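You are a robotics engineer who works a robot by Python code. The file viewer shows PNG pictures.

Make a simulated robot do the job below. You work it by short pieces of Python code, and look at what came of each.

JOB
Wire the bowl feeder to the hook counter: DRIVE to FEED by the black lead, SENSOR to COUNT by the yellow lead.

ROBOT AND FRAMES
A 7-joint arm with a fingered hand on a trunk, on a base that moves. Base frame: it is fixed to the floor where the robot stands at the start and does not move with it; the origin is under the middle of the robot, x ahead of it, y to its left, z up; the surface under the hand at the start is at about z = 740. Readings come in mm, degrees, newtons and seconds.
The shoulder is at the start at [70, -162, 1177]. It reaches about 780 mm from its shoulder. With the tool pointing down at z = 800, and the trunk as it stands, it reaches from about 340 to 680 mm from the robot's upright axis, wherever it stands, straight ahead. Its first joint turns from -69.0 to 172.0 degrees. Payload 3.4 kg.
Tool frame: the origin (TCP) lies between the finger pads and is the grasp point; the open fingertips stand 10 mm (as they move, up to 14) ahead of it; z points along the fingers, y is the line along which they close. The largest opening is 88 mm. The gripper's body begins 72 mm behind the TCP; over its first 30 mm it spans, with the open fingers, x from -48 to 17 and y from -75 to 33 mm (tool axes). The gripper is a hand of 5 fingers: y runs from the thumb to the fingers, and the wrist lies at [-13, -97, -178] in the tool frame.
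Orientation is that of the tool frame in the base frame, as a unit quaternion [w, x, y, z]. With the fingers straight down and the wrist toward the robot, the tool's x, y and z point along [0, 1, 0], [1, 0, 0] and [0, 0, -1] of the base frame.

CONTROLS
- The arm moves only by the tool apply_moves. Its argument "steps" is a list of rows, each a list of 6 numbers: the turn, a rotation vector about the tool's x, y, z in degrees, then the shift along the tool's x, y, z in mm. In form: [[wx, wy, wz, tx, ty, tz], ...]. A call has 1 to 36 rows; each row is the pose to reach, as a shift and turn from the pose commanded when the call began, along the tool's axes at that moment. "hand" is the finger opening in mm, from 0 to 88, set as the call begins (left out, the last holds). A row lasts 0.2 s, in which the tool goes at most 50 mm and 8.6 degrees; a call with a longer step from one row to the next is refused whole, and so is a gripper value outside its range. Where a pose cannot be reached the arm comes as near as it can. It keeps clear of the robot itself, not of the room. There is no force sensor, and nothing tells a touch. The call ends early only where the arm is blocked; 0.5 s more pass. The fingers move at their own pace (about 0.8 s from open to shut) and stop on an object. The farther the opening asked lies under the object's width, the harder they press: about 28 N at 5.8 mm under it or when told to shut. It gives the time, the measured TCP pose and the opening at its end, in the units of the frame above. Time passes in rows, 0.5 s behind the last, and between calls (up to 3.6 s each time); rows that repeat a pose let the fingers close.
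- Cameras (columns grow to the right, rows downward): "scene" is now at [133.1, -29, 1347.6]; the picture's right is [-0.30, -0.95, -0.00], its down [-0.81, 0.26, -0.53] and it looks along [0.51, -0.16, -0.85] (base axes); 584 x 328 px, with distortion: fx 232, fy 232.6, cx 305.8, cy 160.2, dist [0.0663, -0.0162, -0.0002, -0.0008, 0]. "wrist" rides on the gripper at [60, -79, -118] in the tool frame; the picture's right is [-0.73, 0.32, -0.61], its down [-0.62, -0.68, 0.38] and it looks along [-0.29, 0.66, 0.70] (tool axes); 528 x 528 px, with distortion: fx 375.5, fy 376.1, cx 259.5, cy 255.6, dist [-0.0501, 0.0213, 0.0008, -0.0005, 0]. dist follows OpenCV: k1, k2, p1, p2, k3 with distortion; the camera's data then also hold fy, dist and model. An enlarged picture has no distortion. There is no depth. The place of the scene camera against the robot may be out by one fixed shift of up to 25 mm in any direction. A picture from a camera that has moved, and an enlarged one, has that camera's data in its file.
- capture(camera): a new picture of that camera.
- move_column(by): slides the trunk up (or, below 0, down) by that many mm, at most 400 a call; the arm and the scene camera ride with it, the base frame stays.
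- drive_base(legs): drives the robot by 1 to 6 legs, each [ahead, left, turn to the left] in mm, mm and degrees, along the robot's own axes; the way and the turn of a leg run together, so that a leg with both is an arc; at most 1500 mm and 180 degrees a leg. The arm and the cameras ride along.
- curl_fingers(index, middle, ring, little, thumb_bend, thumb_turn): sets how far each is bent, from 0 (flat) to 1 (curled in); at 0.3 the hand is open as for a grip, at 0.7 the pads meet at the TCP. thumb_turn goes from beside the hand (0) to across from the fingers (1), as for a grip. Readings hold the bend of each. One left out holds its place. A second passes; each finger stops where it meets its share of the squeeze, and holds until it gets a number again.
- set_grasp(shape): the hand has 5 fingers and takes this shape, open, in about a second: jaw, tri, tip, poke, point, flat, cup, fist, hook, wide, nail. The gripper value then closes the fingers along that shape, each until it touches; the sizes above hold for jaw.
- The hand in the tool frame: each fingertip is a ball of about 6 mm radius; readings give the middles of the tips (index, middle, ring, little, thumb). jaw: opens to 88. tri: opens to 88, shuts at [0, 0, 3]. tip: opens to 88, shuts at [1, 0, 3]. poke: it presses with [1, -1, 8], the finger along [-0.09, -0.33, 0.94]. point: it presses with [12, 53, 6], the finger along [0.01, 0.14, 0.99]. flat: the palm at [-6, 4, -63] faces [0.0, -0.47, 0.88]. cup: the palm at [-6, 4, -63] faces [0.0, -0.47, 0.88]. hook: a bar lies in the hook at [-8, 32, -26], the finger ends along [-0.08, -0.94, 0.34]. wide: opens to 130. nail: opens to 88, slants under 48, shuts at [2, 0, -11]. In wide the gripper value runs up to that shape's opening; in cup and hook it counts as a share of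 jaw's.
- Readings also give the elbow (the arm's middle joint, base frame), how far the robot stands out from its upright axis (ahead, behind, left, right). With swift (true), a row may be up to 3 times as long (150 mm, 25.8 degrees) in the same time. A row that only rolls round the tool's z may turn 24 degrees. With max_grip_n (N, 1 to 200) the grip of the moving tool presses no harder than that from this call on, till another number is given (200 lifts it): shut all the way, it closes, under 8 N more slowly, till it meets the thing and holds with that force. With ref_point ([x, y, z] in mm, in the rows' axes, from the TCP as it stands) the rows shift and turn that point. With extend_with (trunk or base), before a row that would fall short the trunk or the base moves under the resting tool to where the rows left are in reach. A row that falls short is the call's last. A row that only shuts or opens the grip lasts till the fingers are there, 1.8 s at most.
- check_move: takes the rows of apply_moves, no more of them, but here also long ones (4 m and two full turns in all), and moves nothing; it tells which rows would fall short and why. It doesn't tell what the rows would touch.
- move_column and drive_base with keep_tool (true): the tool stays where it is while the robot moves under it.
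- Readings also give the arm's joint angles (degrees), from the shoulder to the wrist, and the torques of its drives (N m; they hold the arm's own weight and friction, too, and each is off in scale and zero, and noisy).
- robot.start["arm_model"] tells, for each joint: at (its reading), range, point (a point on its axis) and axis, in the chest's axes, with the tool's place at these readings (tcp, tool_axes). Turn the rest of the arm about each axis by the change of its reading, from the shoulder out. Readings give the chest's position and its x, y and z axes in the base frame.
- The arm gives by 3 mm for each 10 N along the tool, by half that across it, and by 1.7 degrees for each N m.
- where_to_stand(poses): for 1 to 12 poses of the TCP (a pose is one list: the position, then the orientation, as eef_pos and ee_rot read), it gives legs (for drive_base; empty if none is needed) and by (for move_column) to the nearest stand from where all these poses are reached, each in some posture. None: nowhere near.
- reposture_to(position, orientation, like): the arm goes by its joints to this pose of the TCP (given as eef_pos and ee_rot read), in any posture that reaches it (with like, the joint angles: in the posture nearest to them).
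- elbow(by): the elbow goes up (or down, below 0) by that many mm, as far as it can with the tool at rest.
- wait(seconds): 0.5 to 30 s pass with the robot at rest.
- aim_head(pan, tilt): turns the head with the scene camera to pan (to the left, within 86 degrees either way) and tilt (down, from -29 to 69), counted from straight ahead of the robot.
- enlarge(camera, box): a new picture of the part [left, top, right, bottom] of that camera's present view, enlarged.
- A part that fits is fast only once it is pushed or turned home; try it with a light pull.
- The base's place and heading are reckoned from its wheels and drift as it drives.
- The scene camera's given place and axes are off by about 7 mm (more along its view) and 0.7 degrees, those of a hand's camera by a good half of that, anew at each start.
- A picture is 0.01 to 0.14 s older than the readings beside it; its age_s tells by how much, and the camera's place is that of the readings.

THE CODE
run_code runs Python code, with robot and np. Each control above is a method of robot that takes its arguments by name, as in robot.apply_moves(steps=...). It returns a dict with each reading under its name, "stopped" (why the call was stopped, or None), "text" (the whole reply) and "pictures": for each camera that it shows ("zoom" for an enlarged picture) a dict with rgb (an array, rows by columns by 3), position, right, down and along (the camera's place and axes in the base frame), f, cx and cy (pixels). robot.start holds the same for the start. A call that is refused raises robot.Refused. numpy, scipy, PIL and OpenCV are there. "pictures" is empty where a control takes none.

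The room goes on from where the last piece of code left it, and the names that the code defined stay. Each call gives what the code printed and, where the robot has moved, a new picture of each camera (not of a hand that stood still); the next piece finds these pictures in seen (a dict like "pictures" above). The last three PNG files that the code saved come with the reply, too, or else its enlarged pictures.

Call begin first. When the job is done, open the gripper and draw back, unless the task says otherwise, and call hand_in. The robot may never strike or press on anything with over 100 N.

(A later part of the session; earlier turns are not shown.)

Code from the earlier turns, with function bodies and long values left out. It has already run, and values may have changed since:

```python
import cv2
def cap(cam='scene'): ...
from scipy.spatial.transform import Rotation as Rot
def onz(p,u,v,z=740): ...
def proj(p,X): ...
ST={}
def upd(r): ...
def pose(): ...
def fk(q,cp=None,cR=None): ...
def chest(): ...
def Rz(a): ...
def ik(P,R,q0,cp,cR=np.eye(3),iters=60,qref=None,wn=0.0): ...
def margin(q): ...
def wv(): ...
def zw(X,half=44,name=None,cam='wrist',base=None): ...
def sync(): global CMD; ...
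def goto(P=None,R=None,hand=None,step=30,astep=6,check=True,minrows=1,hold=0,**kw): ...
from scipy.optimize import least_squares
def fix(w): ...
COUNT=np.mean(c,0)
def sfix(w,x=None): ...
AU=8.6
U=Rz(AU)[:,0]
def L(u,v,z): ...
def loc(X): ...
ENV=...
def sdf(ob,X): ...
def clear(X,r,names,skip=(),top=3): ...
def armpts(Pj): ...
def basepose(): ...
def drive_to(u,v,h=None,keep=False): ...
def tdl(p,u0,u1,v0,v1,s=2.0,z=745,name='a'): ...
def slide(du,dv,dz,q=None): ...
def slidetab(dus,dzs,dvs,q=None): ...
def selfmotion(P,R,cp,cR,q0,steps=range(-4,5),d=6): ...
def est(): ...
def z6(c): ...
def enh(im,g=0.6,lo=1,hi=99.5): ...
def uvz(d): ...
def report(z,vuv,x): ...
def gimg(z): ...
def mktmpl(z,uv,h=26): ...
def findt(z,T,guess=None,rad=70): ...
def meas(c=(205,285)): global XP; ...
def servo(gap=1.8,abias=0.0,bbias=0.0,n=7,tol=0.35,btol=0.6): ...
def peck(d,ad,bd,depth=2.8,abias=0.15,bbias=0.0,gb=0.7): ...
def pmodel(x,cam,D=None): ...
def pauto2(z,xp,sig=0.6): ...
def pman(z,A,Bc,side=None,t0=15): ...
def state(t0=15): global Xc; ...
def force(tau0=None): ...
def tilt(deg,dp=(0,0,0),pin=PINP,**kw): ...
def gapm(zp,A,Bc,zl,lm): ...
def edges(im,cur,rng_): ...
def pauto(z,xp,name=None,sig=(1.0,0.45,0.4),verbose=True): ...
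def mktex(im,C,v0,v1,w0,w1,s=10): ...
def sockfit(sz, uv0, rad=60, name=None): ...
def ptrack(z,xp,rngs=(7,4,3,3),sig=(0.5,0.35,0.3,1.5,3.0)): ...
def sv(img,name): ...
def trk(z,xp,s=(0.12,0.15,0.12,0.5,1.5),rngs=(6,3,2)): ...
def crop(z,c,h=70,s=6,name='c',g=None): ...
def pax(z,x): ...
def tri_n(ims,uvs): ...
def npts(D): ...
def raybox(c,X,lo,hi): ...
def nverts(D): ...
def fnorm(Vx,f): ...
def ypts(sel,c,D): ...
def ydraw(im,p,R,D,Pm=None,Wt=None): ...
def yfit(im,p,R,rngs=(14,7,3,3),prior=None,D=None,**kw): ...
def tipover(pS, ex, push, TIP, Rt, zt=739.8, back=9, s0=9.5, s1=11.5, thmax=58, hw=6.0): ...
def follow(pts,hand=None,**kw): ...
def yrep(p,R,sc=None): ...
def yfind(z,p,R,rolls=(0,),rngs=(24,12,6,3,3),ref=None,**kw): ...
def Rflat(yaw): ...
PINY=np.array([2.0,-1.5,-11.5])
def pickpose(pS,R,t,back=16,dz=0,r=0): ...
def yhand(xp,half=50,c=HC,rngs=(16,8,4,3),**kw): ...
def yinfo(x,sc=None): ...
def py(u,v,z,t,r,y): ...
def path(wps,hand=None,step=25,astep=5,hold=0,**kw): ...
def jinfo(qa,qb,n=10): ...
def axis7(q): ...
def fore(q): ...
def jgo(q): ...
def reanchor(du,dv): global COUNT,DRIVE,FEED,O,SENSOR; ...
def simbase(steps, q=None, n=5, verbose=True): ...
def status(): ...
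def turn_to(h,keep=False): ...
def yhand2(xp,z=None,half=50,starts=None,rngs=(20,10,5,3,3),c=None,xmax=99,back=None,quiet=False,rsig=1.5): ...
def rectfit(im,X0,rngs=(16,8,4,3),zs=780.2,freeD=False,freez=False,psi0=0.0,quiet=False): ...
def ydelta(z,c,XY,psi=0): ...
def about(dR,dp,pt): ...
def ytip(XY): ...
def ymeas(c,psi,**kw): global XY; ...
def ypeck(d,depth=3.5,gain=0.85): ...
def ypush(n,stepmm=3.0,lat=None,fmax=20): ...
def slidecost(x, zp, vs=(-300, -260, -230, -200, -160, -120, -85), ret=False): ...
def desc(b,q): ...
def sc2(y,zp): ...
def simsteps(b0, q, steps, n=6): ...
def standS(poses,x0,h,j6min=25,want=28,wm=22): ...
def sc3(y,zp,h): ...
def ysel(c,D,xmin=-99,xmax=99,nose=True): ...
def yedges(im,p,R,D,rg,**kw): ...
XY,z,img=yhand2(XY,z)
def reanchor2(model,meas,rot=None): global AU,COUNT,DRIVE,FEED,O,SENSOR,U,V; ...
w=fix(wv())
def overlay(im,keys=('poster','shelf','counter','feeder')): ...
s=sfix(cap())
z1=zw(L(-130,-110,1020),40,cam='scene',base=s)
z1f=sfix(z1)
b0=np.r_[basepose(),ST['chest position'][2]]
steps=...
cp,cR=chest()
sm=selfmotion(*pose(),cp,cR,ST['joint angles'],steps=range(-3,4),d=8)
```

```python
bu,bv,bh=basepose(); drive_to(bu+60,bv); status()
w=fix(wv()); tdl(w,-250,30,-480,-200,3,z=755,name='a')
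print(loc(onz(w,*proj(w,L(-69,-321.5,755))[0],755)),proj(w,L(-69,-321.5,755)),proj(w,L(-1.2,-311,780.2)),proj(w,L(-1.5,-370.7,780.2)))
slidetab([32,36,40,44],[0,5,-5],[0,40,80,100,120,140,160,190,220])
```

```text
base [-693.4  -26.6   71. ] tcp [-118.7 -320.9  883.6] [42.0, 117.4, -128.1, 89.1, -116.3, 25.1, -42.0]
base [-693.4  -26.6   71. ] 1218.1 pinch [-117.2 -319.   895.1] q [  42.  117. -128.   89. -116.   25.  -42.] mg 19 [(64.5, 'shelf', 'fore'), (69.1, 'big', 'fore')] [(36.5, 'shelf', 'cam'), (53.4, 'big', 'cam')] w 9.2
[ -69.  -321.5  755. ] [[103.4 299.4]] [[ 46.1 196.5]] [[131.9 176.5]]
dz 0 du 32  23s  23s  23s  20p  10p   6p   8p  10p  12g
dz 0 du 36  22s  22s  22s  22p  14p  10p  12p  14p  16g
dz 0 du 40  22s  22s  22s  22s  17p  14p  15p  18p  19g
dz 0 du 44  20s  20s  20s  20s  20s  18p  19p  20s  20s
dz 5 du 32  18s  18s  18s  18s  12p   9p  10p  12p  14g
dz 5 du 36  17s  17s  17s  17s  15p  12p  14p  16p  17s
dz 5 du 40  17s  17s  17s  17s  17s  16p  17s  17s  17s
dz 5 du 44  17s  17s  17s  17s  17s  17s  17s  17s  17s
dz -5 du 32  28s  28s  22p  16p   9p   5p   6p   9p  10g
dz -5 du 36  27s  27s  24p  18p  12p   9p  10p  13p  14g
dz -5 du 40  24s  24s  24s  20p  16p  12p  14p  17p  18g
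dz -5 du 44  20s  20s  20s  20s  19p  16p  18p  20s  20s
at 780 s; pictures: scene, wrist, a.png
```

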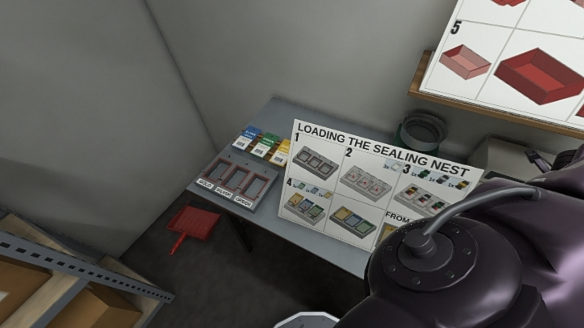

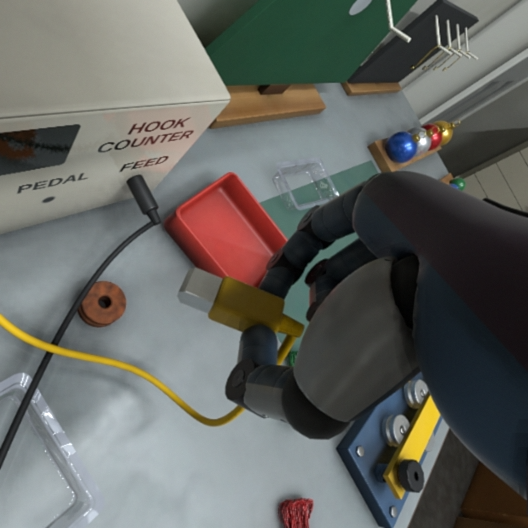

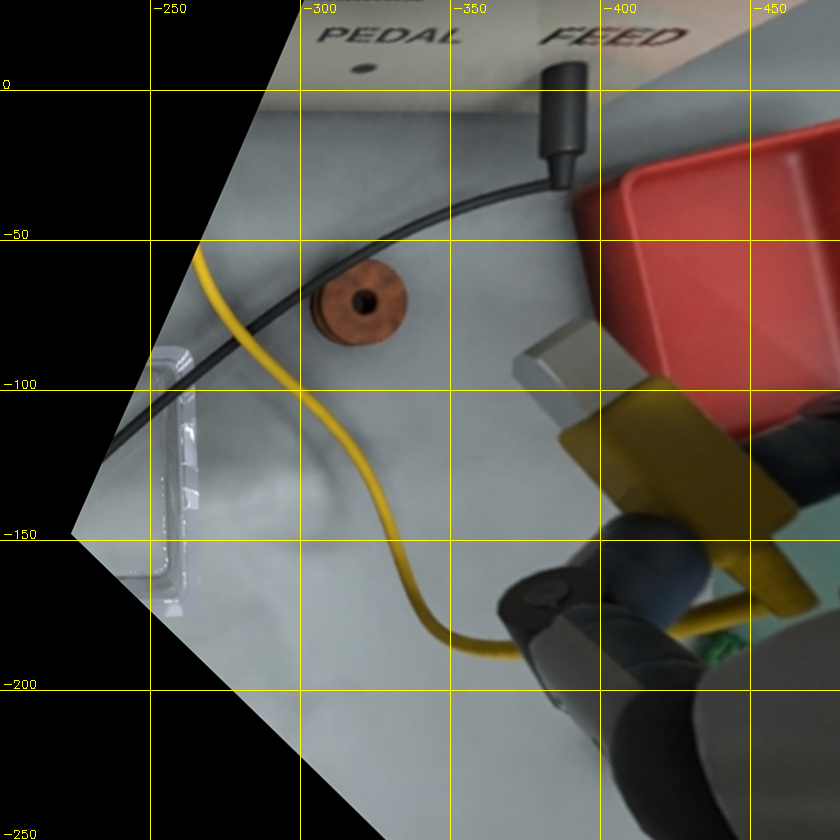

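```python
reanchor(-1.5,0)
def pinchloc(): p,R=pose(); return loc(p+R@PINY)
def slide_to(u,v):
    l=pinchloc(); bu,bv,bh=basepose(); d=Rz(-bh)@np.array([u-l[0],v-l[1],0])
    upd(robot.drive_base(legs=[[float(d[0]),float(d[1]),0]])); sync(); status()
UP=-73.5
slide_to(UP,-315)
slidetab([0],[0],[0,40,80,100,120,140,160,190,220])
if abs(pinchloc()[0]-UP)<3.5: slide_to(UP,-245)
w=fix(wv()); print(proj(w,L(-69,-321.5,755)),proj(w,L(-1.2,-311,780.2)))
```

```text
base [-650.1  -21.6   71. ] 1218.7 pinch [ -71.8 -314.6  894.3] q [  42.  117. -128.   89. -116.   25.  -42.] mg 19 [(19.8, 'shelf', 'fore'), (24.5, 'big', 'fore')] [(18.9, 'shelf', 'wrist'), (23.6, 'big', 'wrist')] w 9.2
dz 0 du 0  19s  19s  19s  19s  19s  19s  19s  19s  19s
base [-651.1   47.7   71. ] 1217.4 pinch [ -73.  -243.6  894.9] q [  42.  117. -128.   89. -116.   25.  -42.] mg 19 [(20.9, 'shelf', 'fore'), (25.6, 'big', 'fore')] [(20.1, 'shelf', 'wrist'), (24.8, 'big', 'wrist')] w 9.2
[[215.1 307.2]] [[177.6 223.7]]
at 783 s; pictures: scene, wrist
```

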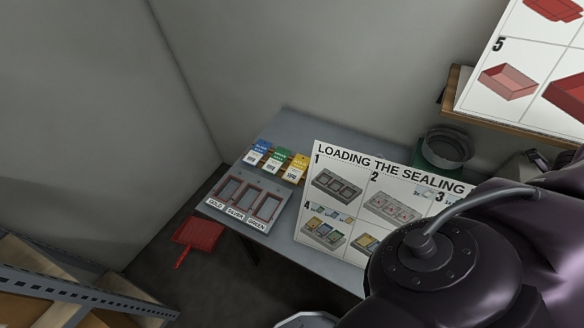

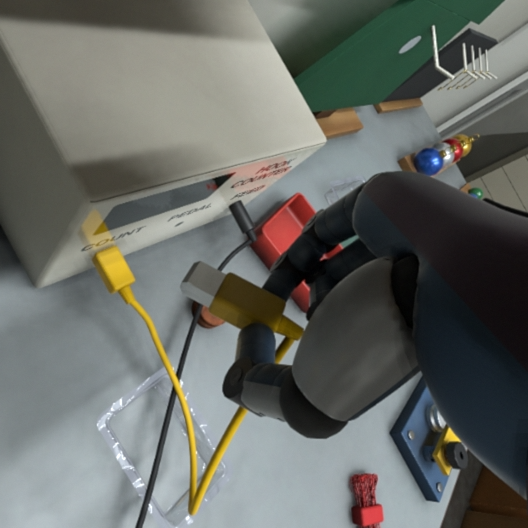

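```python
T0=np.array(ST['joint torques'])
slide_to(UP+0.5,-195); print(np.array(ST['joint torques'])-T0); a1=cap('wrist')['rgb']
assert abs(pinchloc()[0]-UP)<4
slide_to(UP+0.5,-145); print(np.array(ST['joint torques'])-T0); sv(a1,'a')
w=fix(wv()); print(proj(w,COUNT-26*U))
```

```text
base [-648.8   99.9   71.1] 1218.5 pinch [ -71.7 -190.7  894.7] q [  42.  117. -128.   89. -116.   25.  -42.] mg 19 [(19.2, 'shelf', 'fore'), (23.9, 'big', 'fore')] [(18.9, 'shelf', 'wrist'), (20.6, 'poster', 'flange')] w 9.2
[ 0.2 -0.6 -0.9 -0.9  0.2 -0.1 -0. ]
base [-650.3  146.3   71.2] 1218.6 pinch [ -72.6 -144.2  894.5] q [  42.  117. -128.   89. -116.   25.  -42.] mg 19 [(20.3, 'shelf', 'fore'), (25.0, 'big', 'fore')] [(20.1, 'shelf', 'wrist'), (21.5, 'poster', 'flange')] w 9.2
[-0.1 -0.4 -0.8 -0.7  0.1 -0.1 -0. ]
[[232.4 239. ]]
at 785 s; pictures: scene, wrist, a.png
```

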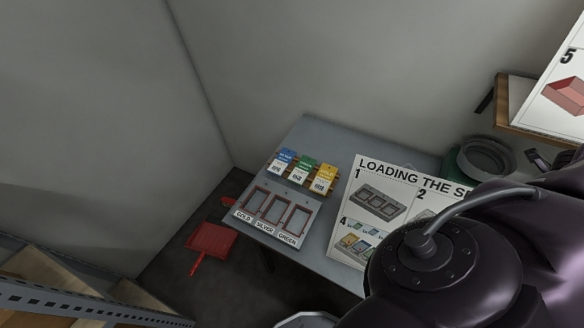

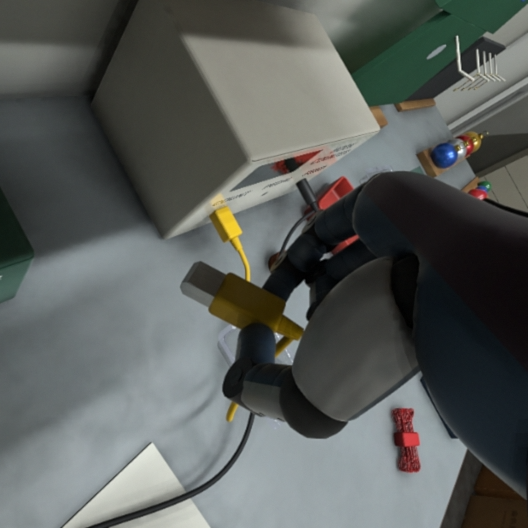

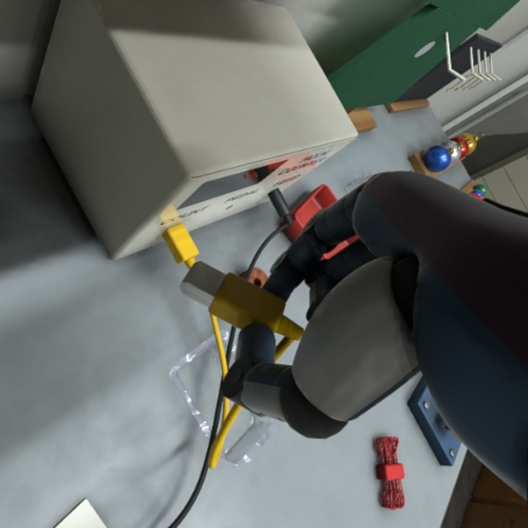

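```python
slide_to(UP,-95)
XY,z,img=yhand2(XY); sv(img,'p')
w=fix(wv()); sv(overlay(w,('counter','feeder')),'a')
cp,cR=chest(); sm=selfmotion(*pose(),cp,cR,ST['joint angles'],steps=range(-4,5),d=8)
for k in sorted(sm):
    q=sm[k]; Pj=fk(q,cp,cR)[2]; print(q.round(),loc(Pj[3]).round(),clear(*armpts(Pj),top=2))
b0=np.r_[basepose(),ST['chest position'][2]]
simsteps(b0,ST['joint angles'],[('a',py(-62,-88,860,5,1,13)),('k',(22,0,0,0)),('k',(0,0,0,-45)),('a',py(-50,-80,822,13,0,0)),('k',(25,0,0,0)),('k',(0,0,0,-35)),('a',py(-45,-72,800,16,0,0)),('a',py(-43,-69.4,781,18,-2,0)),('a',py(-34,-69.4,780,18,-2,0)),('a',py(-18,-69.4,780,22,-2,0))]);
```

```text
base [-652.9  194.6   71.3] 1218.2 pinch [-74.3 -93.1 894.3] q [  42.  117. -128.   89. -116.   25.  -42.] mg 19 [(22.2, 'shelf', 'fore'), (27.0, 'big', 'fore')] [(22.0, 'shelf', 'wrist'), (22.7, 'gusset', 'flange')] w 9.2
in hand: shoulder [22.3 -1.  -3.7] t 18.6 yaw(to index) 0.1 roll(left up) 6.1 pinch rel [-21.7   0.6   0.9] 0.9
[  57.  123. -130.   89. -117.   35.  -53.] [-267.   -7. 1284.] [(21.5, 'shelf', 'fore'), (26.3, 'big', 'fore')]
[  49.  120. -129.   89. -116.   30.  -48.] [-252.   12. 1292.] [(21.5, 'shelf', 'fore'), (26.3, 'big', 'fore')]
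[  58.  123. -130.   89. -117.   35.  -53.] [-268.   -7. 1284.] [(21.5, 'shelf', 'fore'), (26.3, 'big', 'fore')]
[  50.  120. -129.   89. -116.   30.  -48.] [-252.   12. 1292.] [(21.5, 'shelf', 'fore'), (26.3, 'big', 'fore')]
[  42.  117. -128.   89. -116.   25.  -43.] [-239.   30. 1296.] [(21.6, 'shelf', 'fore'), (26.3, 'big', 'fore')]
[  34.  114. -126.   89. -116.   20.  -37.] [-227.   47. 1297.] [(21.5, 'shelf', 'fore'), (26.3, 'big', 'fore')]
[  26.  112. -124.   89. -119.   16.  -30.] [-218.   62. 1296.] [(21.5, 'shelf', 'fore'), (26.3, 'big', 'fore')]
[  19.  111. -120.   89. -123.   13.  -23.] [-210.   75. 1294.] [(21.5, 'shelf', 'fore'), (26.3, 'big', 'fore')]
[  12.  109. -117.   89. -128.   11.  -15.] [-205.   86. 1292.] [(21.5, 'shelf', 'fore'), (26.3, 'big', 'fore')]
a [-653.  195.   71. 1218.] [-62. -88. 860.] e0.000 mg11 [  49.  110. -135.   82. -111.   28.  -29.] [(14.9, 'shelf', 'fore'), (19.0, 'poster', 'wrist'), (22.7, 'gusset', 'flange')]
k [-631.  195.   71. 1218.] [-62. -88. 860.] e0.000 mg11 [  50.  112. -136.   88. -120.   30.  -21.] [(15.5, 'shelf', 'fore'), (19.0, 'poster', 'wrist'), (25.4, 'big', 'fore')]
k [-631.  195.   71. 1173.] [-62. -88. 860.] e0.000 mg13 [  43.  120. -125.   94. -116.   33.  -29.] [(15.5, 'shelf', 'fore'), (19.0, 'poster', 'wrist'), (25.6, 'big', 'fore')]
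a [-631.  195.   71. 1173.] [-50. -80. 822.] e0.000 mg14 [  52.  113. -133.   89. -118.   38.  -10.] [(11.1, 'poster', 'fore'), (17.9, 'shelf', 'fore'), (28.9, 'big', 'fore')]
k [-606.  195.   71. 1173.] [-50. -80. 822.] e0.000 mg13 [  52.  115. -134.   95. -125.   39.   -3.] [(11.8, 'poster', 'fore'), (20.5, 'shelf', 'fore'), (30.7, 'big', 'fore')]
k [-606.  195.   71. 1138.] [-50. -80. 822.] e0.000 mg14 [  47.  121. -126.   99. -122.   42.   -9.] [(11.2, 'poster', 'fore'), (21.1, 'shelf', 'fore'), (31.5, 'big', 'fore')]
a [-606.  195.   71. 1138.] [-45. -72. 800.] e0.000 mg16 [  52.  118. -130.   98. -129.   43.   -0.] [(2.1, 'poster', 'fore'), (25.5, 'shelf', 'fore'), (27.7, 'bowl', 'cam')]
a [-606.  195.   71. 1138.] [-43. -69. 781.] e0.000 mg11 [  56.  113. -136.   96. -133.   45.    7.] [(-4.5, 'poster', 'fore'), (17.3, 'bowl', 'cam'), (17.4, 'gold', 'thumb')]
a [-606.  195.   71. 1138.] [-34. -69. 780.] e0.000 mg11 [  56.  112. -136.   94. -131.   44.    6.] [(-3.4, 'poster', 'fore'), (10.5, 'bowl', 'cam'), (16.4, 'gold', 'thumb')]
a [-606.  195.   71. 1138.] [-18. -69. 780.] e0.000 mg9 [  58.  112. -137.   92. -135.   44.   10.] [(1.0, 'poster', 'fore'), (7.0, 'bowl', 'cam'), (8.6, 'feeder', 'thumb')]
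at 787 s; pictures: scene, wrist, p.png, a.png
```

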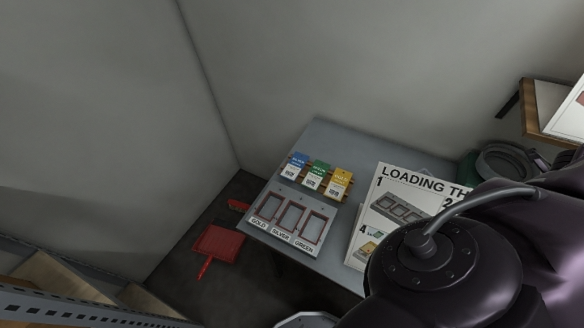

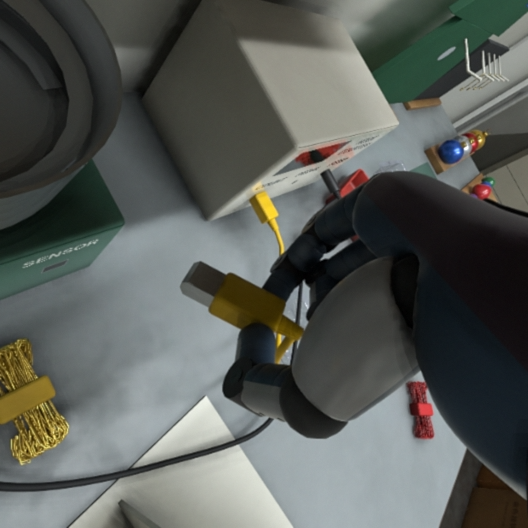

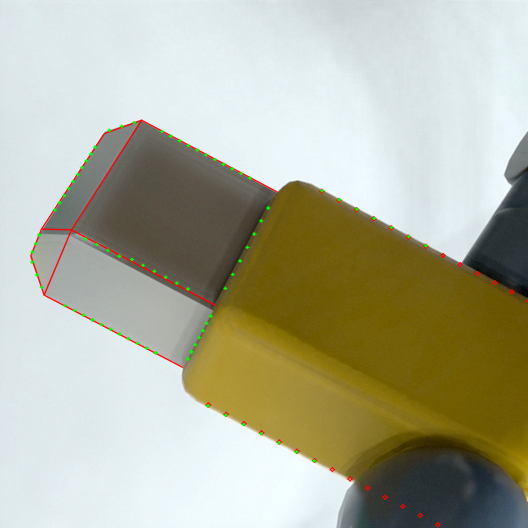

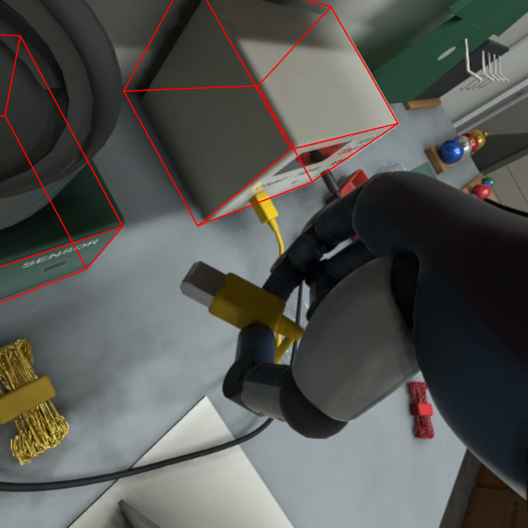

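```python
import time
def simq(b0,q,steps,n=4):
    b0=np.array(b0,float); q=np.array(q,float); mk=lambda b:(L(b[0],b[1],b[3]),Rz(AU+b[2])); P0,R0=fk(q,*mk(b0))[:2]; out=[]
    for kind,a in steps:
        b=b0+np.array(a,float) if kind in 'bk' else b0; P,R=a if kind=='a' else (P0,R0); dv=Rot.from_matrix(R0.T@R).as_rotvec()
        for s in np.linspace(0,1,n+1)[1:]:
            bs=b0+(b-b0)*s; q,e=ik(P0+(P-P0)*s,R0@Rot.from_rotvec(dv*s).as_matrix(),q,*mk(bs))
            if s in (0.5,1.0):
                Pj=fk(q,*mk(bs))[2]; XA,rA,_=armpts(Pj); out.append(((sdf(ENV['shelf'],XA)-rA).min(),(sdf(ENV['poster'],XA)-rA).min(),margin(q),abs(q[5]),e))
        b0=b; P0,R0=P,R
    return np.array(out)
def mksteps(y): return [('k',(y[0],y[1],0,0)),('k',(0,0,0,y[2])),('a',py(-63,-88,860,5,1,13)),('a',py(-51,-80,822,13,0,0)),('k',(y[3]-y[0],y[4],0,0)),('k',(0,0,0,y[5])),('a',py(-43,-69.4,781,18,-2,0)),('a',py(-18,-69.4,780,22,-2,0))]
def cst(y):
    o=simq(b0,ST['joint angles'],mksteps(y))
    return np.r_[np.maximum(22-o[:,0],0)**1.5/3,np.maximum(22-o[:,1],0)**1.5/3,np.maximum(18-o[:,2],0),np.maximum(14-o[:,3],0),o[:,4]*300,y/100]
t0=time.time(); best=[]
for y0 in ([30,-60,0,52,0,0],[30,-100,30,52,30,-20],[20,40,30,52,-80,0]):
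    s_=least_squares(cst,np.array(y0,float),bounds=([-20,-250,-120,0,-250,-120],[55,150,150,55,250,120]),diff_step=None,x_scale=20,max_nfev=8,jac=lambda y:np.array([(cst(y+2*e_)-cst(y-2*e_))/4 for e_ in np.eye(6)]).T)
    best.append((s_.cost,s_.x)); print(round(s_.cost,1),s_.x.round(),round(time.time()-t0))
YB=min(best,key=lambda a:a[0])[1]; simsteps(b0,ST['joint angles'],mksteps(YB));
```

```text
419.0 [  23. -181.  -23.   40.  129.   30.] 13
417.4 [  20. -186.  -17.   39.  141.   26.] 25
469.8 [ 25. -95. -10.  38. -17.  29.] 39
k [-632.    9.   71. 1218.] [-75. -93. 897.] e0.000 mg20 [  41.  113. -100.  112. -120.   61.  -28.] [(20.7, 'shelf', 'cam'), (22.7, 'gusset', 'flange'), (23.9, 'poster', 'flange')]
k [-632.    9.   71. 1201.] [-75. -93. 897.] e0.000 mg18 [  41.  116.  -98.  114. -119.   62.  -30.] [(20.7, 'shelf', 'cam'), (22.7, 'gusset', 'flange'), (23.9, 'poster', 'flange')]
a [-632.    9.   71. 1201.] [-63. -88. 860.] e0.000 mg17 [  43.  108. -102.  106. -117.   63.  -15.] [(15.7, 'shelf', 'fore'), (18.1, 'poster', 'wrist'), (22.5, 'gusset', 'flange')]
a [-632.    9.   71. 1201.] [-51. -80. 822.] e0.000 mg17 [  44.   99. -105.   98. -116.   64.    2.] [(13.8, 'poster', 'fore'), (16.2, 'shelf', 'fore'), (25.7, 'big', 'fore')]
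k [-613.  150.   71. 1201.] [-51. -80. 822.] e0.000 mg21 [  37.  104. -123.   95. -123.   38.    8.] [(14.5, 'poster', 'fore'), (14.9, 'shelf', 'fore'), (23.0, 'big', 'fore')]
k [-613.  150.   71. 1226.] [-51. -80. 822.] e0.000 mg19 [  37.   99. -127.   90. -123.   35.   12.] [(12.9, 'shelf', 'fore'), (17.8, 'poster', 'fore'), (20.3, 'big', 'fore')]
a [-613.  150.   71. 1226.] [-43. -69. 781.] e0.000 mg15 [  35.   87. -131.   84. -129.   35.   28.] [(9.5, 'poster', 'fore'), (14.8, 'shelf', 'fore'), (17.3, 'bowl', 'cam')]
a [-613.  150.   71. 1226.] [-18. -69. 780.] e0.000 mg15 [  34.   85. -132.   79. -129.   34.   30.] [(7.0, 'bowl', 'cam'), (8.6, 'feeder', 'thumb'), (11.1, 'poster', 'fore')]
at 787 s; pictures: none, as the robot has not moved
```

```python
def topq(P,R,b,q0):
    cp_,cR_=L(b[0],b[1],b[3]),Rz(AU+b[2]); q,e=ik(P,R,q0,cp_,cR_)
    for it in range(40):
        p,Rt_,Pj,Aj,_=fk(q,cp_,cR_); J=np.vstack([np.cross(Aj,p-Pj).T/200,Aj.T]); n=np.linalg.svd(J)[2][-1]; n/=np.abs(n).max()
        g=(fk(q+0.5*n,cp_,cR_)[2][3][2]-fk(q-0.5*n,cp_,cR_)[2][3][2])
        if abs(g)<0.01: break
        q2,e=ik(P,R,q+n*np.clip(g*12,-5,5),cp_,cR_)
        if margin(q2)<4 or e>2e-3: break
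        q=q2
    return q,fk(q,cp_,cR_)[2]
for cz in (1200,1240,1280):
    for bv_ in (40,80,120,160):
        row=[]
        for PR in (py(-51,-80,822,13,0,0),py(-43,-69.4,781,18,-2,0),py(-18,-69.4,780,22,-2,0)):
            q,Pj=topq(*PR,(-600,bv_,71,cz),[20,95,-110,90,-125,35,20]); XA,rA,_=armpts(Pj)
            row.append('j1 %3d j2 %3d j3 %4d j5 %4d j6 %2d s%3d p%3d'%(q[0],q[1],q[2],q[4],q[5],(sdf(ENV['shelf'],XA)-rA).min(),(sdf(ENV['poster'],XA)-rA).min()))
        print(cz,bv_,' | '.join(row))
```

```text
1200 40 j1 -41 j2 107 j3  -46 j5 -115 j6 39 s  3 p 23 | j1   6 j2  91 j3  -79 j5 -125 j6 59 s 14 p 11 | j1  27 j2  90 j3  -99 j5 -126 j6 59 s  7 p 19
1200 80 j1 -19 j2 103 j3  -69 j5 -120 j6 39 s  6 p 23 | j1   1 j2  93 j3  -82 j5 -127 j6 51 s 14 p 12 | j1  10 j2  91 j3  -90 j5 -128 j6 51 s  7 p 20
1200 120 j1   6 j2 102 j3  -96 j5 -124 j6 38 s  8 p 21 | j1  13 j2  93 j3 -101 j5 -130 j6 44 s 15 p 12 | j1  16 j2  92 j3 -103 j5 -131 j6 44 s  8 p 21
1200 160 j1  28 j2 103 j3 -119 j5 -127 j6 35 s 11 p 20 | j1  30 j2  93 j3 -124 j5 -133 j6 38 s 16 p 12 | j1  25 j2  91 j3 -119 j5 -134 j6 37 s  9 p 21
1240 40 j1 -16 j2  94 j3  -61 j5 -119 j6 51 s  6 p 22 | j1  60 j2  81 j3 -142 j5 -122 j6 51 s 11 p 13 | j1  58 j2  79 j3 -141 j5 -122 j6 50 s  4 p 23
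1240 80 j1  -3 j2  95 j3  -80 j5 -122 j6 44 s  7 p 22 | j1  40 j2  85 j3 -125 j5 -126 j6 48 s 13 p 12 | j1  43 j2  82 j3 -130 j5 -126 j6 46 s  6 p 22
1240 120 j1  20 j2  95 j3 -109 j5 -125 j6 38 s  8 p 21 | j1  20 j2  86 j3 -110 j5 -129 j6 42 s 15 p 12 | j1  20 j2  84 j3 -110 j5 -130 j6 41 s  8 p 21
1240 160 j1  41 j2  96 j3 -135 j5 -127 j6 33 s  9 p 21 | j1  -1 j2  85 j3  -94 j5 -132 j6 35 s 17 p 12 | j1  -3 j2  84 j3  -91 j5 -132 j6 36 s 11 p 20
1280 40 j1  51 j2  85 j3 -131 j5 -119 j6 49 s  6 p 22 | j1  51 j2  71 j3 -142 j5 -117 j6 43 s 12 p 13 | j1  48 j2  70 j3 -139 j5 -117 j6 43 s  7 p 22
1280 80 j1  29 j2  87 j3 -115 j5 -122 j6 43 s  7 p 22 | j1  32 j2  76 j3 -122 j5 -123 j6 43 s 15 p 12 | j1  30 j2  74 j3 -121 j5 -123 j6 42 s  9 p 20
1280 120 j1  19 j2  87 j3 -111 j5 -124 j6 35 s  7 p 22 | j1   9 j2  78 j3 -100 j5 -127 j6 40 s 18 p 10 | j1   9 j2  76 j3 -100 j5 -127 j6 39 s 13 p 18
1280 160 j1  -3 j2  86 j3  -94 j5 -126 j6 28 s  8 p 22 | j1 -13 j2  77 j3  -78 j5 -130 j6 36 s 23 p  7 | j1 -11 j2  75 j3  -80 j5 -130 j6 36 s 17 p 14
at 787 s; pictures: none, as the robot has not moved
```

```python
def simall(steps,b=None,q=None):
    b=np.r_[basepose(),ST['chest position'][2]] if b is None else b; q=np.array(ST['joint angles']) if q is None else q
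    for st_ in steps:
        if st_[0]=='e':
            cp_,cR_=L(b[0],b[1],b[3]),Rz(AU+b[2]); P,R,Pj0=fk(q,cp_,cR_)[:3]; q,Pj=topq(P,R,b,q); print('e',q.round(),'dz',round(Pj[3][2]-Pj0[3][2],1),clear(*armpts(Pj),top=2))
        else: b,q=simsteps(b,q,[st_])
    return b,q
for bv_,dz_ in ((130,22),(150,22),(110,10)):
    print(bv_,dz_)
    simall([('k',(12,bv_-195,0,0)),('e',),('a',py(-64,-88,860,5,1,13)),('a',py(-53,-80,822,13,0,0)),('k',(32,0,0,0)),('k',(0,0,0,dz_)),('a',py(-45,-72,800,16,0,0)),('e',),('a',py(-41,-69.4,781,17,-2,0)),('a',py(-35,-69.4,780,17.5,-2,0)),('a',py(-19,-69.4,780,23,-2,0))])
```

```text
130 22
k [-641.  130.   71. 1218.] [-75. -93. 897.] e0.000 mg20 [  41.  119. -118.  101. -123.   39.  -34.] [(20.7, 'shelf', 'cam'), (22.7, 'gusset', 'flange'), (23.9, 'poster', 'flange')]
e [  16.  114. -107.  101. -125.   27.  -19.] dz 8.7 [(22.8, 'shelf', 'fore'), (27.3, 'big', 'fore')]
a [-641.  130.   71. 1218.] [-64. -88. 860.] e0.000 mg33 [  18.  107. -107.   95. -118.   31.  -10.] [(16.3, 'shelf', 'fore'), (17.1, 'poster', 'wrist'), (22.4, 'gusset', 'flange')]
a [-641.  130.   71. 1218.] [-53. -80. 822.] e0.000 mg38 [  21.   98. -108.   87. -115.   36.    4.] [(13.8, 'poster', 'fore'), (16.7, 'shelf', 'fore'), (25.7, 'big', 'fore')]
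k [-609.  130.   71. 1218.] [-53. -80. 822.] e0.000 mg37 [  20.  100. -110.   95. -124.   37.   15.] [(12.4, 'shelf', 'fore'), (14.6, 'poster', 'fore'), (19.1, 'big', 'fore')]
k [-609.  130.   71. 1240.] [-53. -80. 822.] e0.000 mg35 [  20.   95. -111.   91. -124.   36.   17.] [(11.7, 'shelf', 'fore'), (18.0, 'big', 'fore'), (18.6, 'poster', 'fore')]
a [-609.  130.   71. 1240.] [-45. -72. 800.] e0.000 mg35 [  20.   90. -112.   87. -127.   37.   23.] [(12.4, 'shelf', 'fore'), (15.7, 'poster', 'fore'), (18.9, 'big', 'fore')]
e [  20.   90. -112.   87. -127.   37.   23.] dz 0.0 [(14.7, 'shelf', 'fore'), (15.7, 'poster', 'fore')]
a [-609.  130.   71. 1240.] [-41. -69. 781.] e0.000 mg35 [  20.   86. -112.   83. -125.   38.   23.] [(13.6, 'poster', 'fore'), (14.1, 'bowl', 'cam'), (14.6, 'shelf', 'fore')]
a [-609.  130.   71. 1240.] [-35. -69. 780.] e0.000 mg35 [  20.   85. -112.   81. -125.   38.   23.] [(10.3, 'bowl', 'cam'), (14.0, 'poster', 'fore'), (14.4, 'shelf', 'fore')]
a [-609.  130.   71. 1240.] [-19. -69. 780.] e0.000 mg33 [  19.   84. -112.   79. -130.   39.   31.] [(9.0, 'bowl', 'cam'), (9.6, 'feeder', 'thumb'), (14.4, 'shelf', 'fore')]
150 22
k [-641.  150.   71. 1218.] [-75. -93. 897.] e0.000 mg20 [  42.  119. -121.   99. -123.   35.  -35.] [(20.7, 'shelf', 'cam'), (22.7, 'gusset', 'flange'), (23.9, 'poster', 'flange')]
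e [  22.  115. -113.   99. -126.   25.  -22.] dz 6.1 [(22.8, 'shelf', 'fore'), (27.3, 'big', 'fore')]
a [-641.  150.   71. 1218.] [-64. -88. 860.] e0.000 mg31 [  25.  107. -115.   92. -118.   29.  -12.] [(16.5, 'shelf', 'fore'), (17.1, 'poster', 'wrist'), (22.4, 'gusset', 'flange')]
a [-641.  150.   71. 1218.] [-53. -80. 822.] e0.000 mg29 [  28.   98. -118.   85. -115.   33.    3.] [(13.6, 'poster', 'fore'), (17.1, 'shelf', 'fore'), (26.4, 'big', 'fore')]
k [-609.  150.   71. 1218.] [-53. -80. 822.] e0.000 mg27 [  28.  100. -119.   93. -125.   35.   15.] [(13.2, 'shelf', 'fore'), (14.3, 'poster', 'fore'), (20.0, 'big', 'fore')]
k [-609.  150.   71. 1240.] [-53. -80. 822.] e0.000 mg25 [  27.   95. -122.   89. -125.   32.   18.] [(12.2, 'shelf', 'fore'), (18.4, 'poster', 'fore'), (18.7, 'big', 'fore')]
a [-609.  150.   71. 1240.] [-45. -72. 800.] e0.000 mg24 [  27.   90. -123.   85. -128.   33.   25.] [(12.8, 'shelf', 'fore'), (15.9, 'poster', 'fore'), (19.4, 'big', 'fore')]
e [  27.   90. -123.   85. -128.   33.   25.] dz 0.0 [(14.9, 'shelf', 'fore'), (15.9, 'poster', 'fore')]
a [-609.  150.   71. 1240.] [-41. -69. 781.] e0.000 mg23 [  26.   85. -123.   81. -126.   34.   26.] [(14.1, 'bowl', 'cam'), (14.1, 'poster', 'fore'), (14.8, 'shelf', 'fore')]
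a [-609.  150.   71. 1240.] [-35. -69. 780.] e0.000 mg23 [  26.   84. -123.   79. -125.   33.   26.] [(10.3, 'bowl', 'cam'), (14.4, 'shelf', 'fore'), (14.6, 'poster', 'fore')]
a [-609.  150.   71. 1240.] [-19. -69. 780.] e0.000 mg23 [  25.   83. -123.   77. -131.   34.   34.] [(9.0, 'bowl', 'cam'), (9.6, 'feeder', 'thumb'), (14.5, 'shelf', 'fore')]
110 10
k [-641.  110.   71. 1218.] [-75. -93. 897.] e0.000 mg21 [  41.  119. -114.  103. -122.   42.  -33.] [(20.7, 'shelf', 'cam'), (22.7, 'gusset', 'flange'), (23.9, 'poster', 'flange')]
e [   9.  114. -100.  103. -125.   28.  -17.] dz 11.8 [(22.8, 'shelf', 'fore'), (27.3, 'big', 'fore')]
a [-641.  110.   71. 1218.] [-64. -88. 860.] e0.000 mg34 [  12.  107.  -99.   97. -117.   33.   -9.] [(16.0, 'shelf', 'fore'), (17.1, 'poster', 'wrist'), (22.4, 'gusset', 'flange')]
a [-641.  110.   71. 1218.] [-53. -80. 822.] e0.000 mg41 [  14.   98.  -99.   89. -114.   39.    5.] [(14.0, 'poster', 'fore'), (16.4, 'shelf', 'fore'), (25.1, 'big', 'fore')]
k [-609.  110.   71. 1218.] [-53. -80. 822.] e0.000 mg40 [  13.   99. -100.   97. -123.   40.   15.] [(11.8, 'shelf', 'fore'), (14.8, 'poster', 'fore'), (18.2, 'big', 'fore')]
k [-609.  110.   71. 1228.] [-53. -80. 822.] e0.000 mg40 [  13.   98. -101.   95. -123.   40.   16.] [(11.5, 'shelf', 'fore'), (17.8, 'big', 'fore'), (18.8, 'poster', 'fore')]
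a [-609.  110.   71. 1228.] [-45. -72. 800.] e0.000 mg38 [  14.   93. -101.   91. -126.   41.   21.] [(12.2, 'shelf', 'fore'), (15.5, 'poster', 'fore'), (18.6, 'big', 'fore')]
e [   8.   93.  -96.   91. -126.   41.   21.] dz 0.1 [(14.3, 'shelf', 'fore'), (15.6, 'poster', 'fore')]
a [-609.  110.   71. 1228.] [-41. -69. 781.] e0.000 mg37 [   9.   88.  -96.   87. -125.   44.   21.] [(13.1, 'poster', 'fore'), (14.1, 'bowl', 'cam'), (14.3, 'shelf', 'fore')]
a [-609.  110.   71. 1228.] [-35. -69. 780.] e0.000 mg37 [   9.   88.  -95.   85. -125.   43.   20.] [(10.3, 'bowl', 'cam'), (13.6, 'poster', 'fore'), (14.1, 'shelf', 'fore')]
a [-609.  110.   71. 1228.] [-19. -69. 780.] e0.000 mg33 [   9.   87.  -95.   83. -130.   45.   27.] [(9.0, 'bowl', 'cam'), (9.6, 'feeder', 'thumb'), (14.1, 'shelf', 'fore')]
at 787 s; pictures: none, as the robot has not moved
```

```python
drive_to(-643,135,keep=True); status(); e0=np.array(ST['elbow'])
upd(robot.elbow(by=10)); sync(); status(); print(uvz(np.array(ST['elbow'])-e0))
simall([('a',py(-64,-88,860,5,1,13)),('a',py(-53,-80,822,13,0,0))]);
```

```text
base [-642.3  135.7   71.2] tcp [-75.6 -96.1 884.3] [40.5, 118.9, -117.9, 100.2, -122.2, 37.5, -34.6]
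base [-642.3  135.7   71.2] 1218.3 pinch [-74.1 -94.1 895.8] q [  40.  119. -118.  100. -122.   38.  -35.] mg 28 [(22.0, 'shelf', 'fore'), (26.7, 'big', 'fore')] [(21.6, 'shelf', 'wrist'), (23.4, 'gusset', 'flange')] w 9.2
base [-642.7  135.7   71.2] 1216.2 pinch [-73.8 -94.2 895.5] q [  30.  117. -114.  100. -122.   32.  -29.] mg 30 [(21.7, 'shelf', 'fore'), (26.4, 'big', 'fore')] [(21.3, 'shelf', 'wrist'), (23.6, 'gusset', 'flange')] w 9.2
[16.6 20.7  4.7]
a [-643.  136.   71. 1216.] [-64. -88. 860.] e0.000 mg29 [  34.  109. -117.   94. -118.   35.  -16.] [(16.5, 'shelf', 'fore'), (17.1, 'poster', 'wrist'), (22.0, 'gusset', 'flange')]
a [-643.  136.   71. 1216.] [-53. -80. 822.] e0.000 mg25 [  37.  100. -121.   87. -115.   38.    1.] [(12.5, 'poster', 'fore'), (17.7, 'shelf', 'fore'), (27.7, 'big', 'fore')]
at 790 s; pictures: scene, wrist
```

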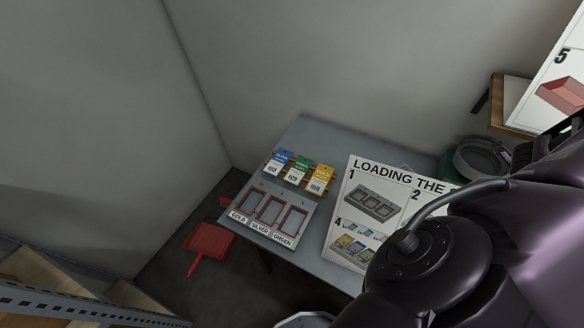

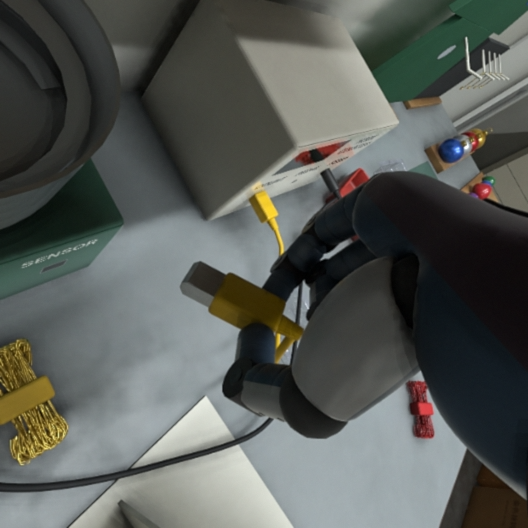

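```python
e0=np.array(ST['elbow']); upd(robot.elbow(by=15)); sync(); status(); print(uvz(np.array(ST['elbow'])-e0))
w=wv(); zsn=fix(zw((54,267),44,base=w)); cS,img,psiS=rectfit(zsn,onz(fix(w),54,267,780.2)); sv(img,'c'); print('foot corner',loc(onz(fix(w),206,396,742)))
simall([('a',py(-64,-88,860,5,1,13)),('a',py(-53,-80,822,13,0,0)),('k',(34,0,0,0)),('k',(0,0,0,24)),('a',py(-45,-72,800,16,0,0)),('a',py(-41,-69.4,781,17,-2,0)),('a',py(-19,-69.4,780,23,-2,0))]);
```

```text
base [-642.5  134.8   71.2] 1219.5 pinch [-73.7 -94.4 895.6] q [  25.  116. -112.  100. -123.   30.  -26.] mg 32 [(21.6, 'shelf', 'fore'), (26.3, 'big', 'fore')] [(21.2, 'shelf', 'wrist'), (23.6, 'gusset', 'flange')] w 9.2
[2.4 9.3 0. ]
socket [1.08, -71.32, 780.2, 13.0, 9.0, -0.57] rms 0.21
foot corner [-123.  -135.1  742. ]
a [-642.  135.   71. 1220.] [-64. -88. 860.] e0.000 mg32 [  29.  108. -115.   93. -118.   33.  -14.] [(16.4, 'shelf', 'fore'), (17.1, 'poster', 'wrist'), (22.4, 'gusset', 'flange')]
a [-642.  135.   71. 1220.] [-53. -80. 822.] e0.000 mg29 [  32.   98. -118.   86. -115.   36.    2.] [(13.0, 'poster', 'fore'), (17.3, 'shelf', 'fore'), (26.9, 'big', 'fore')]
k [-608.  135.   71. 1220.] [-53. -80. 822.] e0.000 mg27 [  31.  100. -119.   95. -125.   38.   13.] [(13.2, 'shelf', 'fore'), (13.8, 'poster', 'fore'), (20.1, 'big', 'fore')]
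k [-608.  135.   71. 1244.] [-53. -80. 822.] e0.000 mg25 [  31.   95. -122.   90. -125.   36.   17.] [(12.0, 'shelf', 'fore'), (18.1, 'poster', 'fore'), (18.4, 'big', 'fore')]
a [-608.  135.   71. 1244.] [-45. -72. 800.] e0.000 mg23 [  30.   90. -123.   86. -127.   35.   24.] [(12.6, 'shelf', 'fore'), (15.9, 'poster', 'fore'), (19.2, 'big', 'fore')]
a [-608.  135.   71. 1244.] [-41. -69. 781.] e0.000 mg23 [  29.   84. -124.   81. -125.   36.   25.] [(14.1, 'bowl', 'cam'), (14.2, 'poster', 'fore'), (14.4, 'shelf', 'fore')]
a [-608.  135.   71. 1244.] [-19. -69. 780.] e0.000 mg23 [  28.   82. -124.   78. -130.   37.   33.] [(9.0, 'bowl', 'cam'), (9.6, 'feeder', 'thumb'), (14.4, 'shelf', 'fore')]
at 790 s; pictures: scene, wrist, c.png
```

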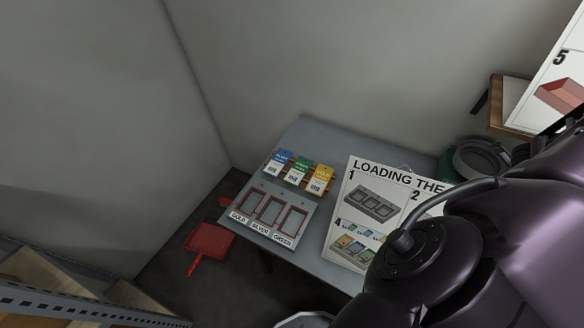

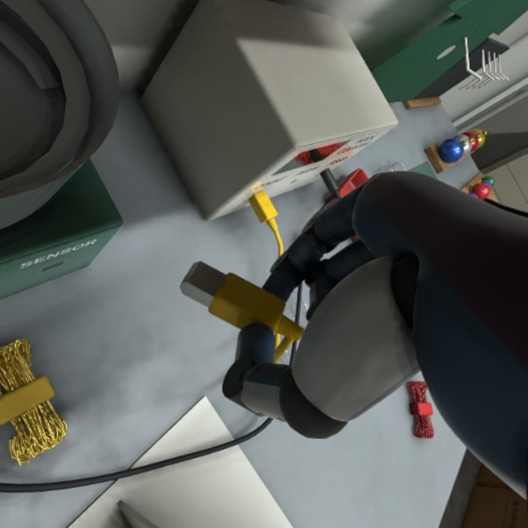

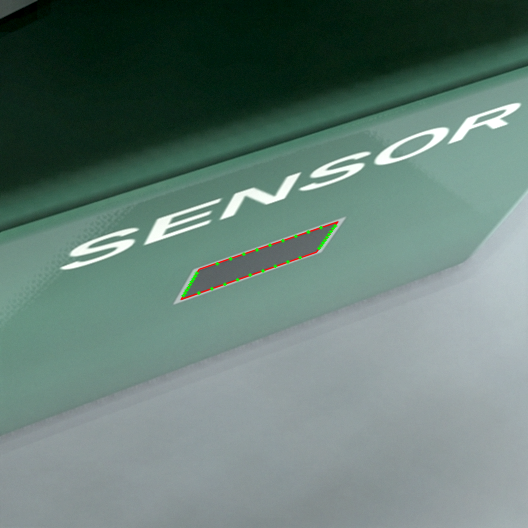

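```python
reanchor(1.0,-1.7)
path([py(-64,-88,860,5,1,13)],step=6,astep=2.5,hold=1); status()
path([py(-53,-80,822,13,0,0)],step=6,astep=2.5,hold=1); status(); print(ST['joint torques'])
```

```text
base [-643.5  136.4   71.2] 1219.4 pinch [-64.1 -88.1 858.7] q [  29.  108. -115.   94. -118.   33.  -13.] mg 32 [(16.1, 'poster', 'fore'), (18.1, 'shelf', 'fore')] [(16.6, 'poster', 'wrist'), (18.2, 'shelf', 'wrist')] w 9.2
base [-643.2  136.5   71.2] 1219.5 pinch [-53.2 -79.9 822.4] q [  30.   99. -117.   87. -115.   36.    2.] mg 30 [(12.7, 'poster', 'fore'), (21.1, 'shelf', 'fore')] [(26.9, 'poster', 'wrist'), (33.8, 'gusset', 'flange')] w 9.2
[-0.45, 10.99, 1.37, -2.53, -0.2, 0.63, -0.11]
at 794 s; pictures: scene, wrist
```

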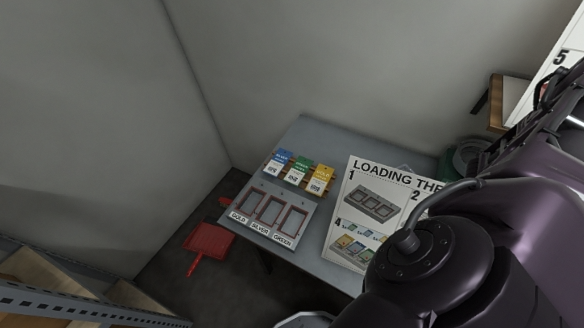

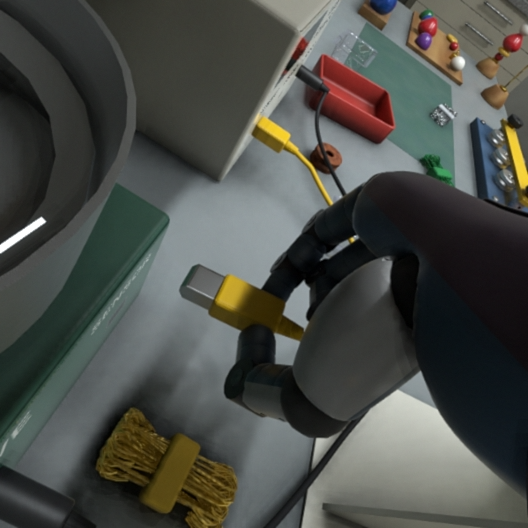

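```python
drive_to(-612,136,keep=True); status()
upd(robot.move_column(by=22,keep_tool=True)); sync(); status()
XY,z,img=yhand2(XY); sv(img,'p')
simall([('a',py(-47,-72,800,16,-1,0)),('a',py(-43,-69.4,781,18,-2,0)),('a',py(-35,-69.4,780,18,-2,0)),('a',py(-19,-69.4,780,23,-2,0))]);
```

```text
base [-613.1  135.6   71.2] tcp [-54.1 -83.5 810.7] [29.5, 100.4, -117.7, 94.5, -124.1, 38.1, 12.9]
base [-613.1  135.6   71.2] 1219.5 pinch [-54.7 -82.  822.4] q [  30.  100. -118.   94. -124.   38.   13.] mg 29 [(15.5, 'shelf', 'fore'), (15.7, 'poster', 'fore')] [(25.5, 'poster', 'wrist'), (32.3, 'gusset', 'flange')] w 9.2
base [-613.7  135.8   71.2] 1237.6 pinch [-54.9 -82.1 822. ] q [  26.   96. -117.   91. -124.   36.   16.] mg 30 [(14.6, 'shelf', 'fore'), (16.3, 'poster', 'fore')] [(25.4, 'poster', 'wrist'), (32.0, 'gusset', 'flange')] w 8.6
in hand: shoulder [21.8 -1.2 -2.8] t 20.7 yaw(to index) -0.5 roll(left up) 5.6 pinch rel [-21.6   0.6   1.1] 0.99
a [-614.  136.   71. 1238.] [-47. -72. 800.] e0.000 mg29 [  26.   91. -118.   87. -126.   37.   22.] [(13.0, 'poster', 'fore'), (16.3, 'shelf', 'fore'), (22.8, 'big', 'fore')]
a [-614.  136.   71. 1238.] [-43. -69. 781.] e0.000 mg28 [  25.   86. -118.   82. -127.   37.   26.] [(9.0, 'poster', 'fore'), (17.3, 'bowl', 'cam'), (17.4, 'gold', 'thumb')]
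a [-614.  136.   71. 1238.] [-35. -69. 780.] e0.000 mg28 [  25.   85. -118.   80. -125.   36.   23.] [(9.8, 'poster', 'fore'), (11.2, 'bowl', 'cam'), (16.4, 'gold', 'thumb')]
a [-614.  136.   71. 1238.] [-19. -69. 780.] e0.000 mg28 [  24.   84. -118.   78. -129.   37.   30.] [(9.0, 'bowl', 'cam'), (9.6, 'feeder', 'thumb'), (14.6, 'poster', 'fore')]
at 797 s; pictures: scene, wrist, p.png
```

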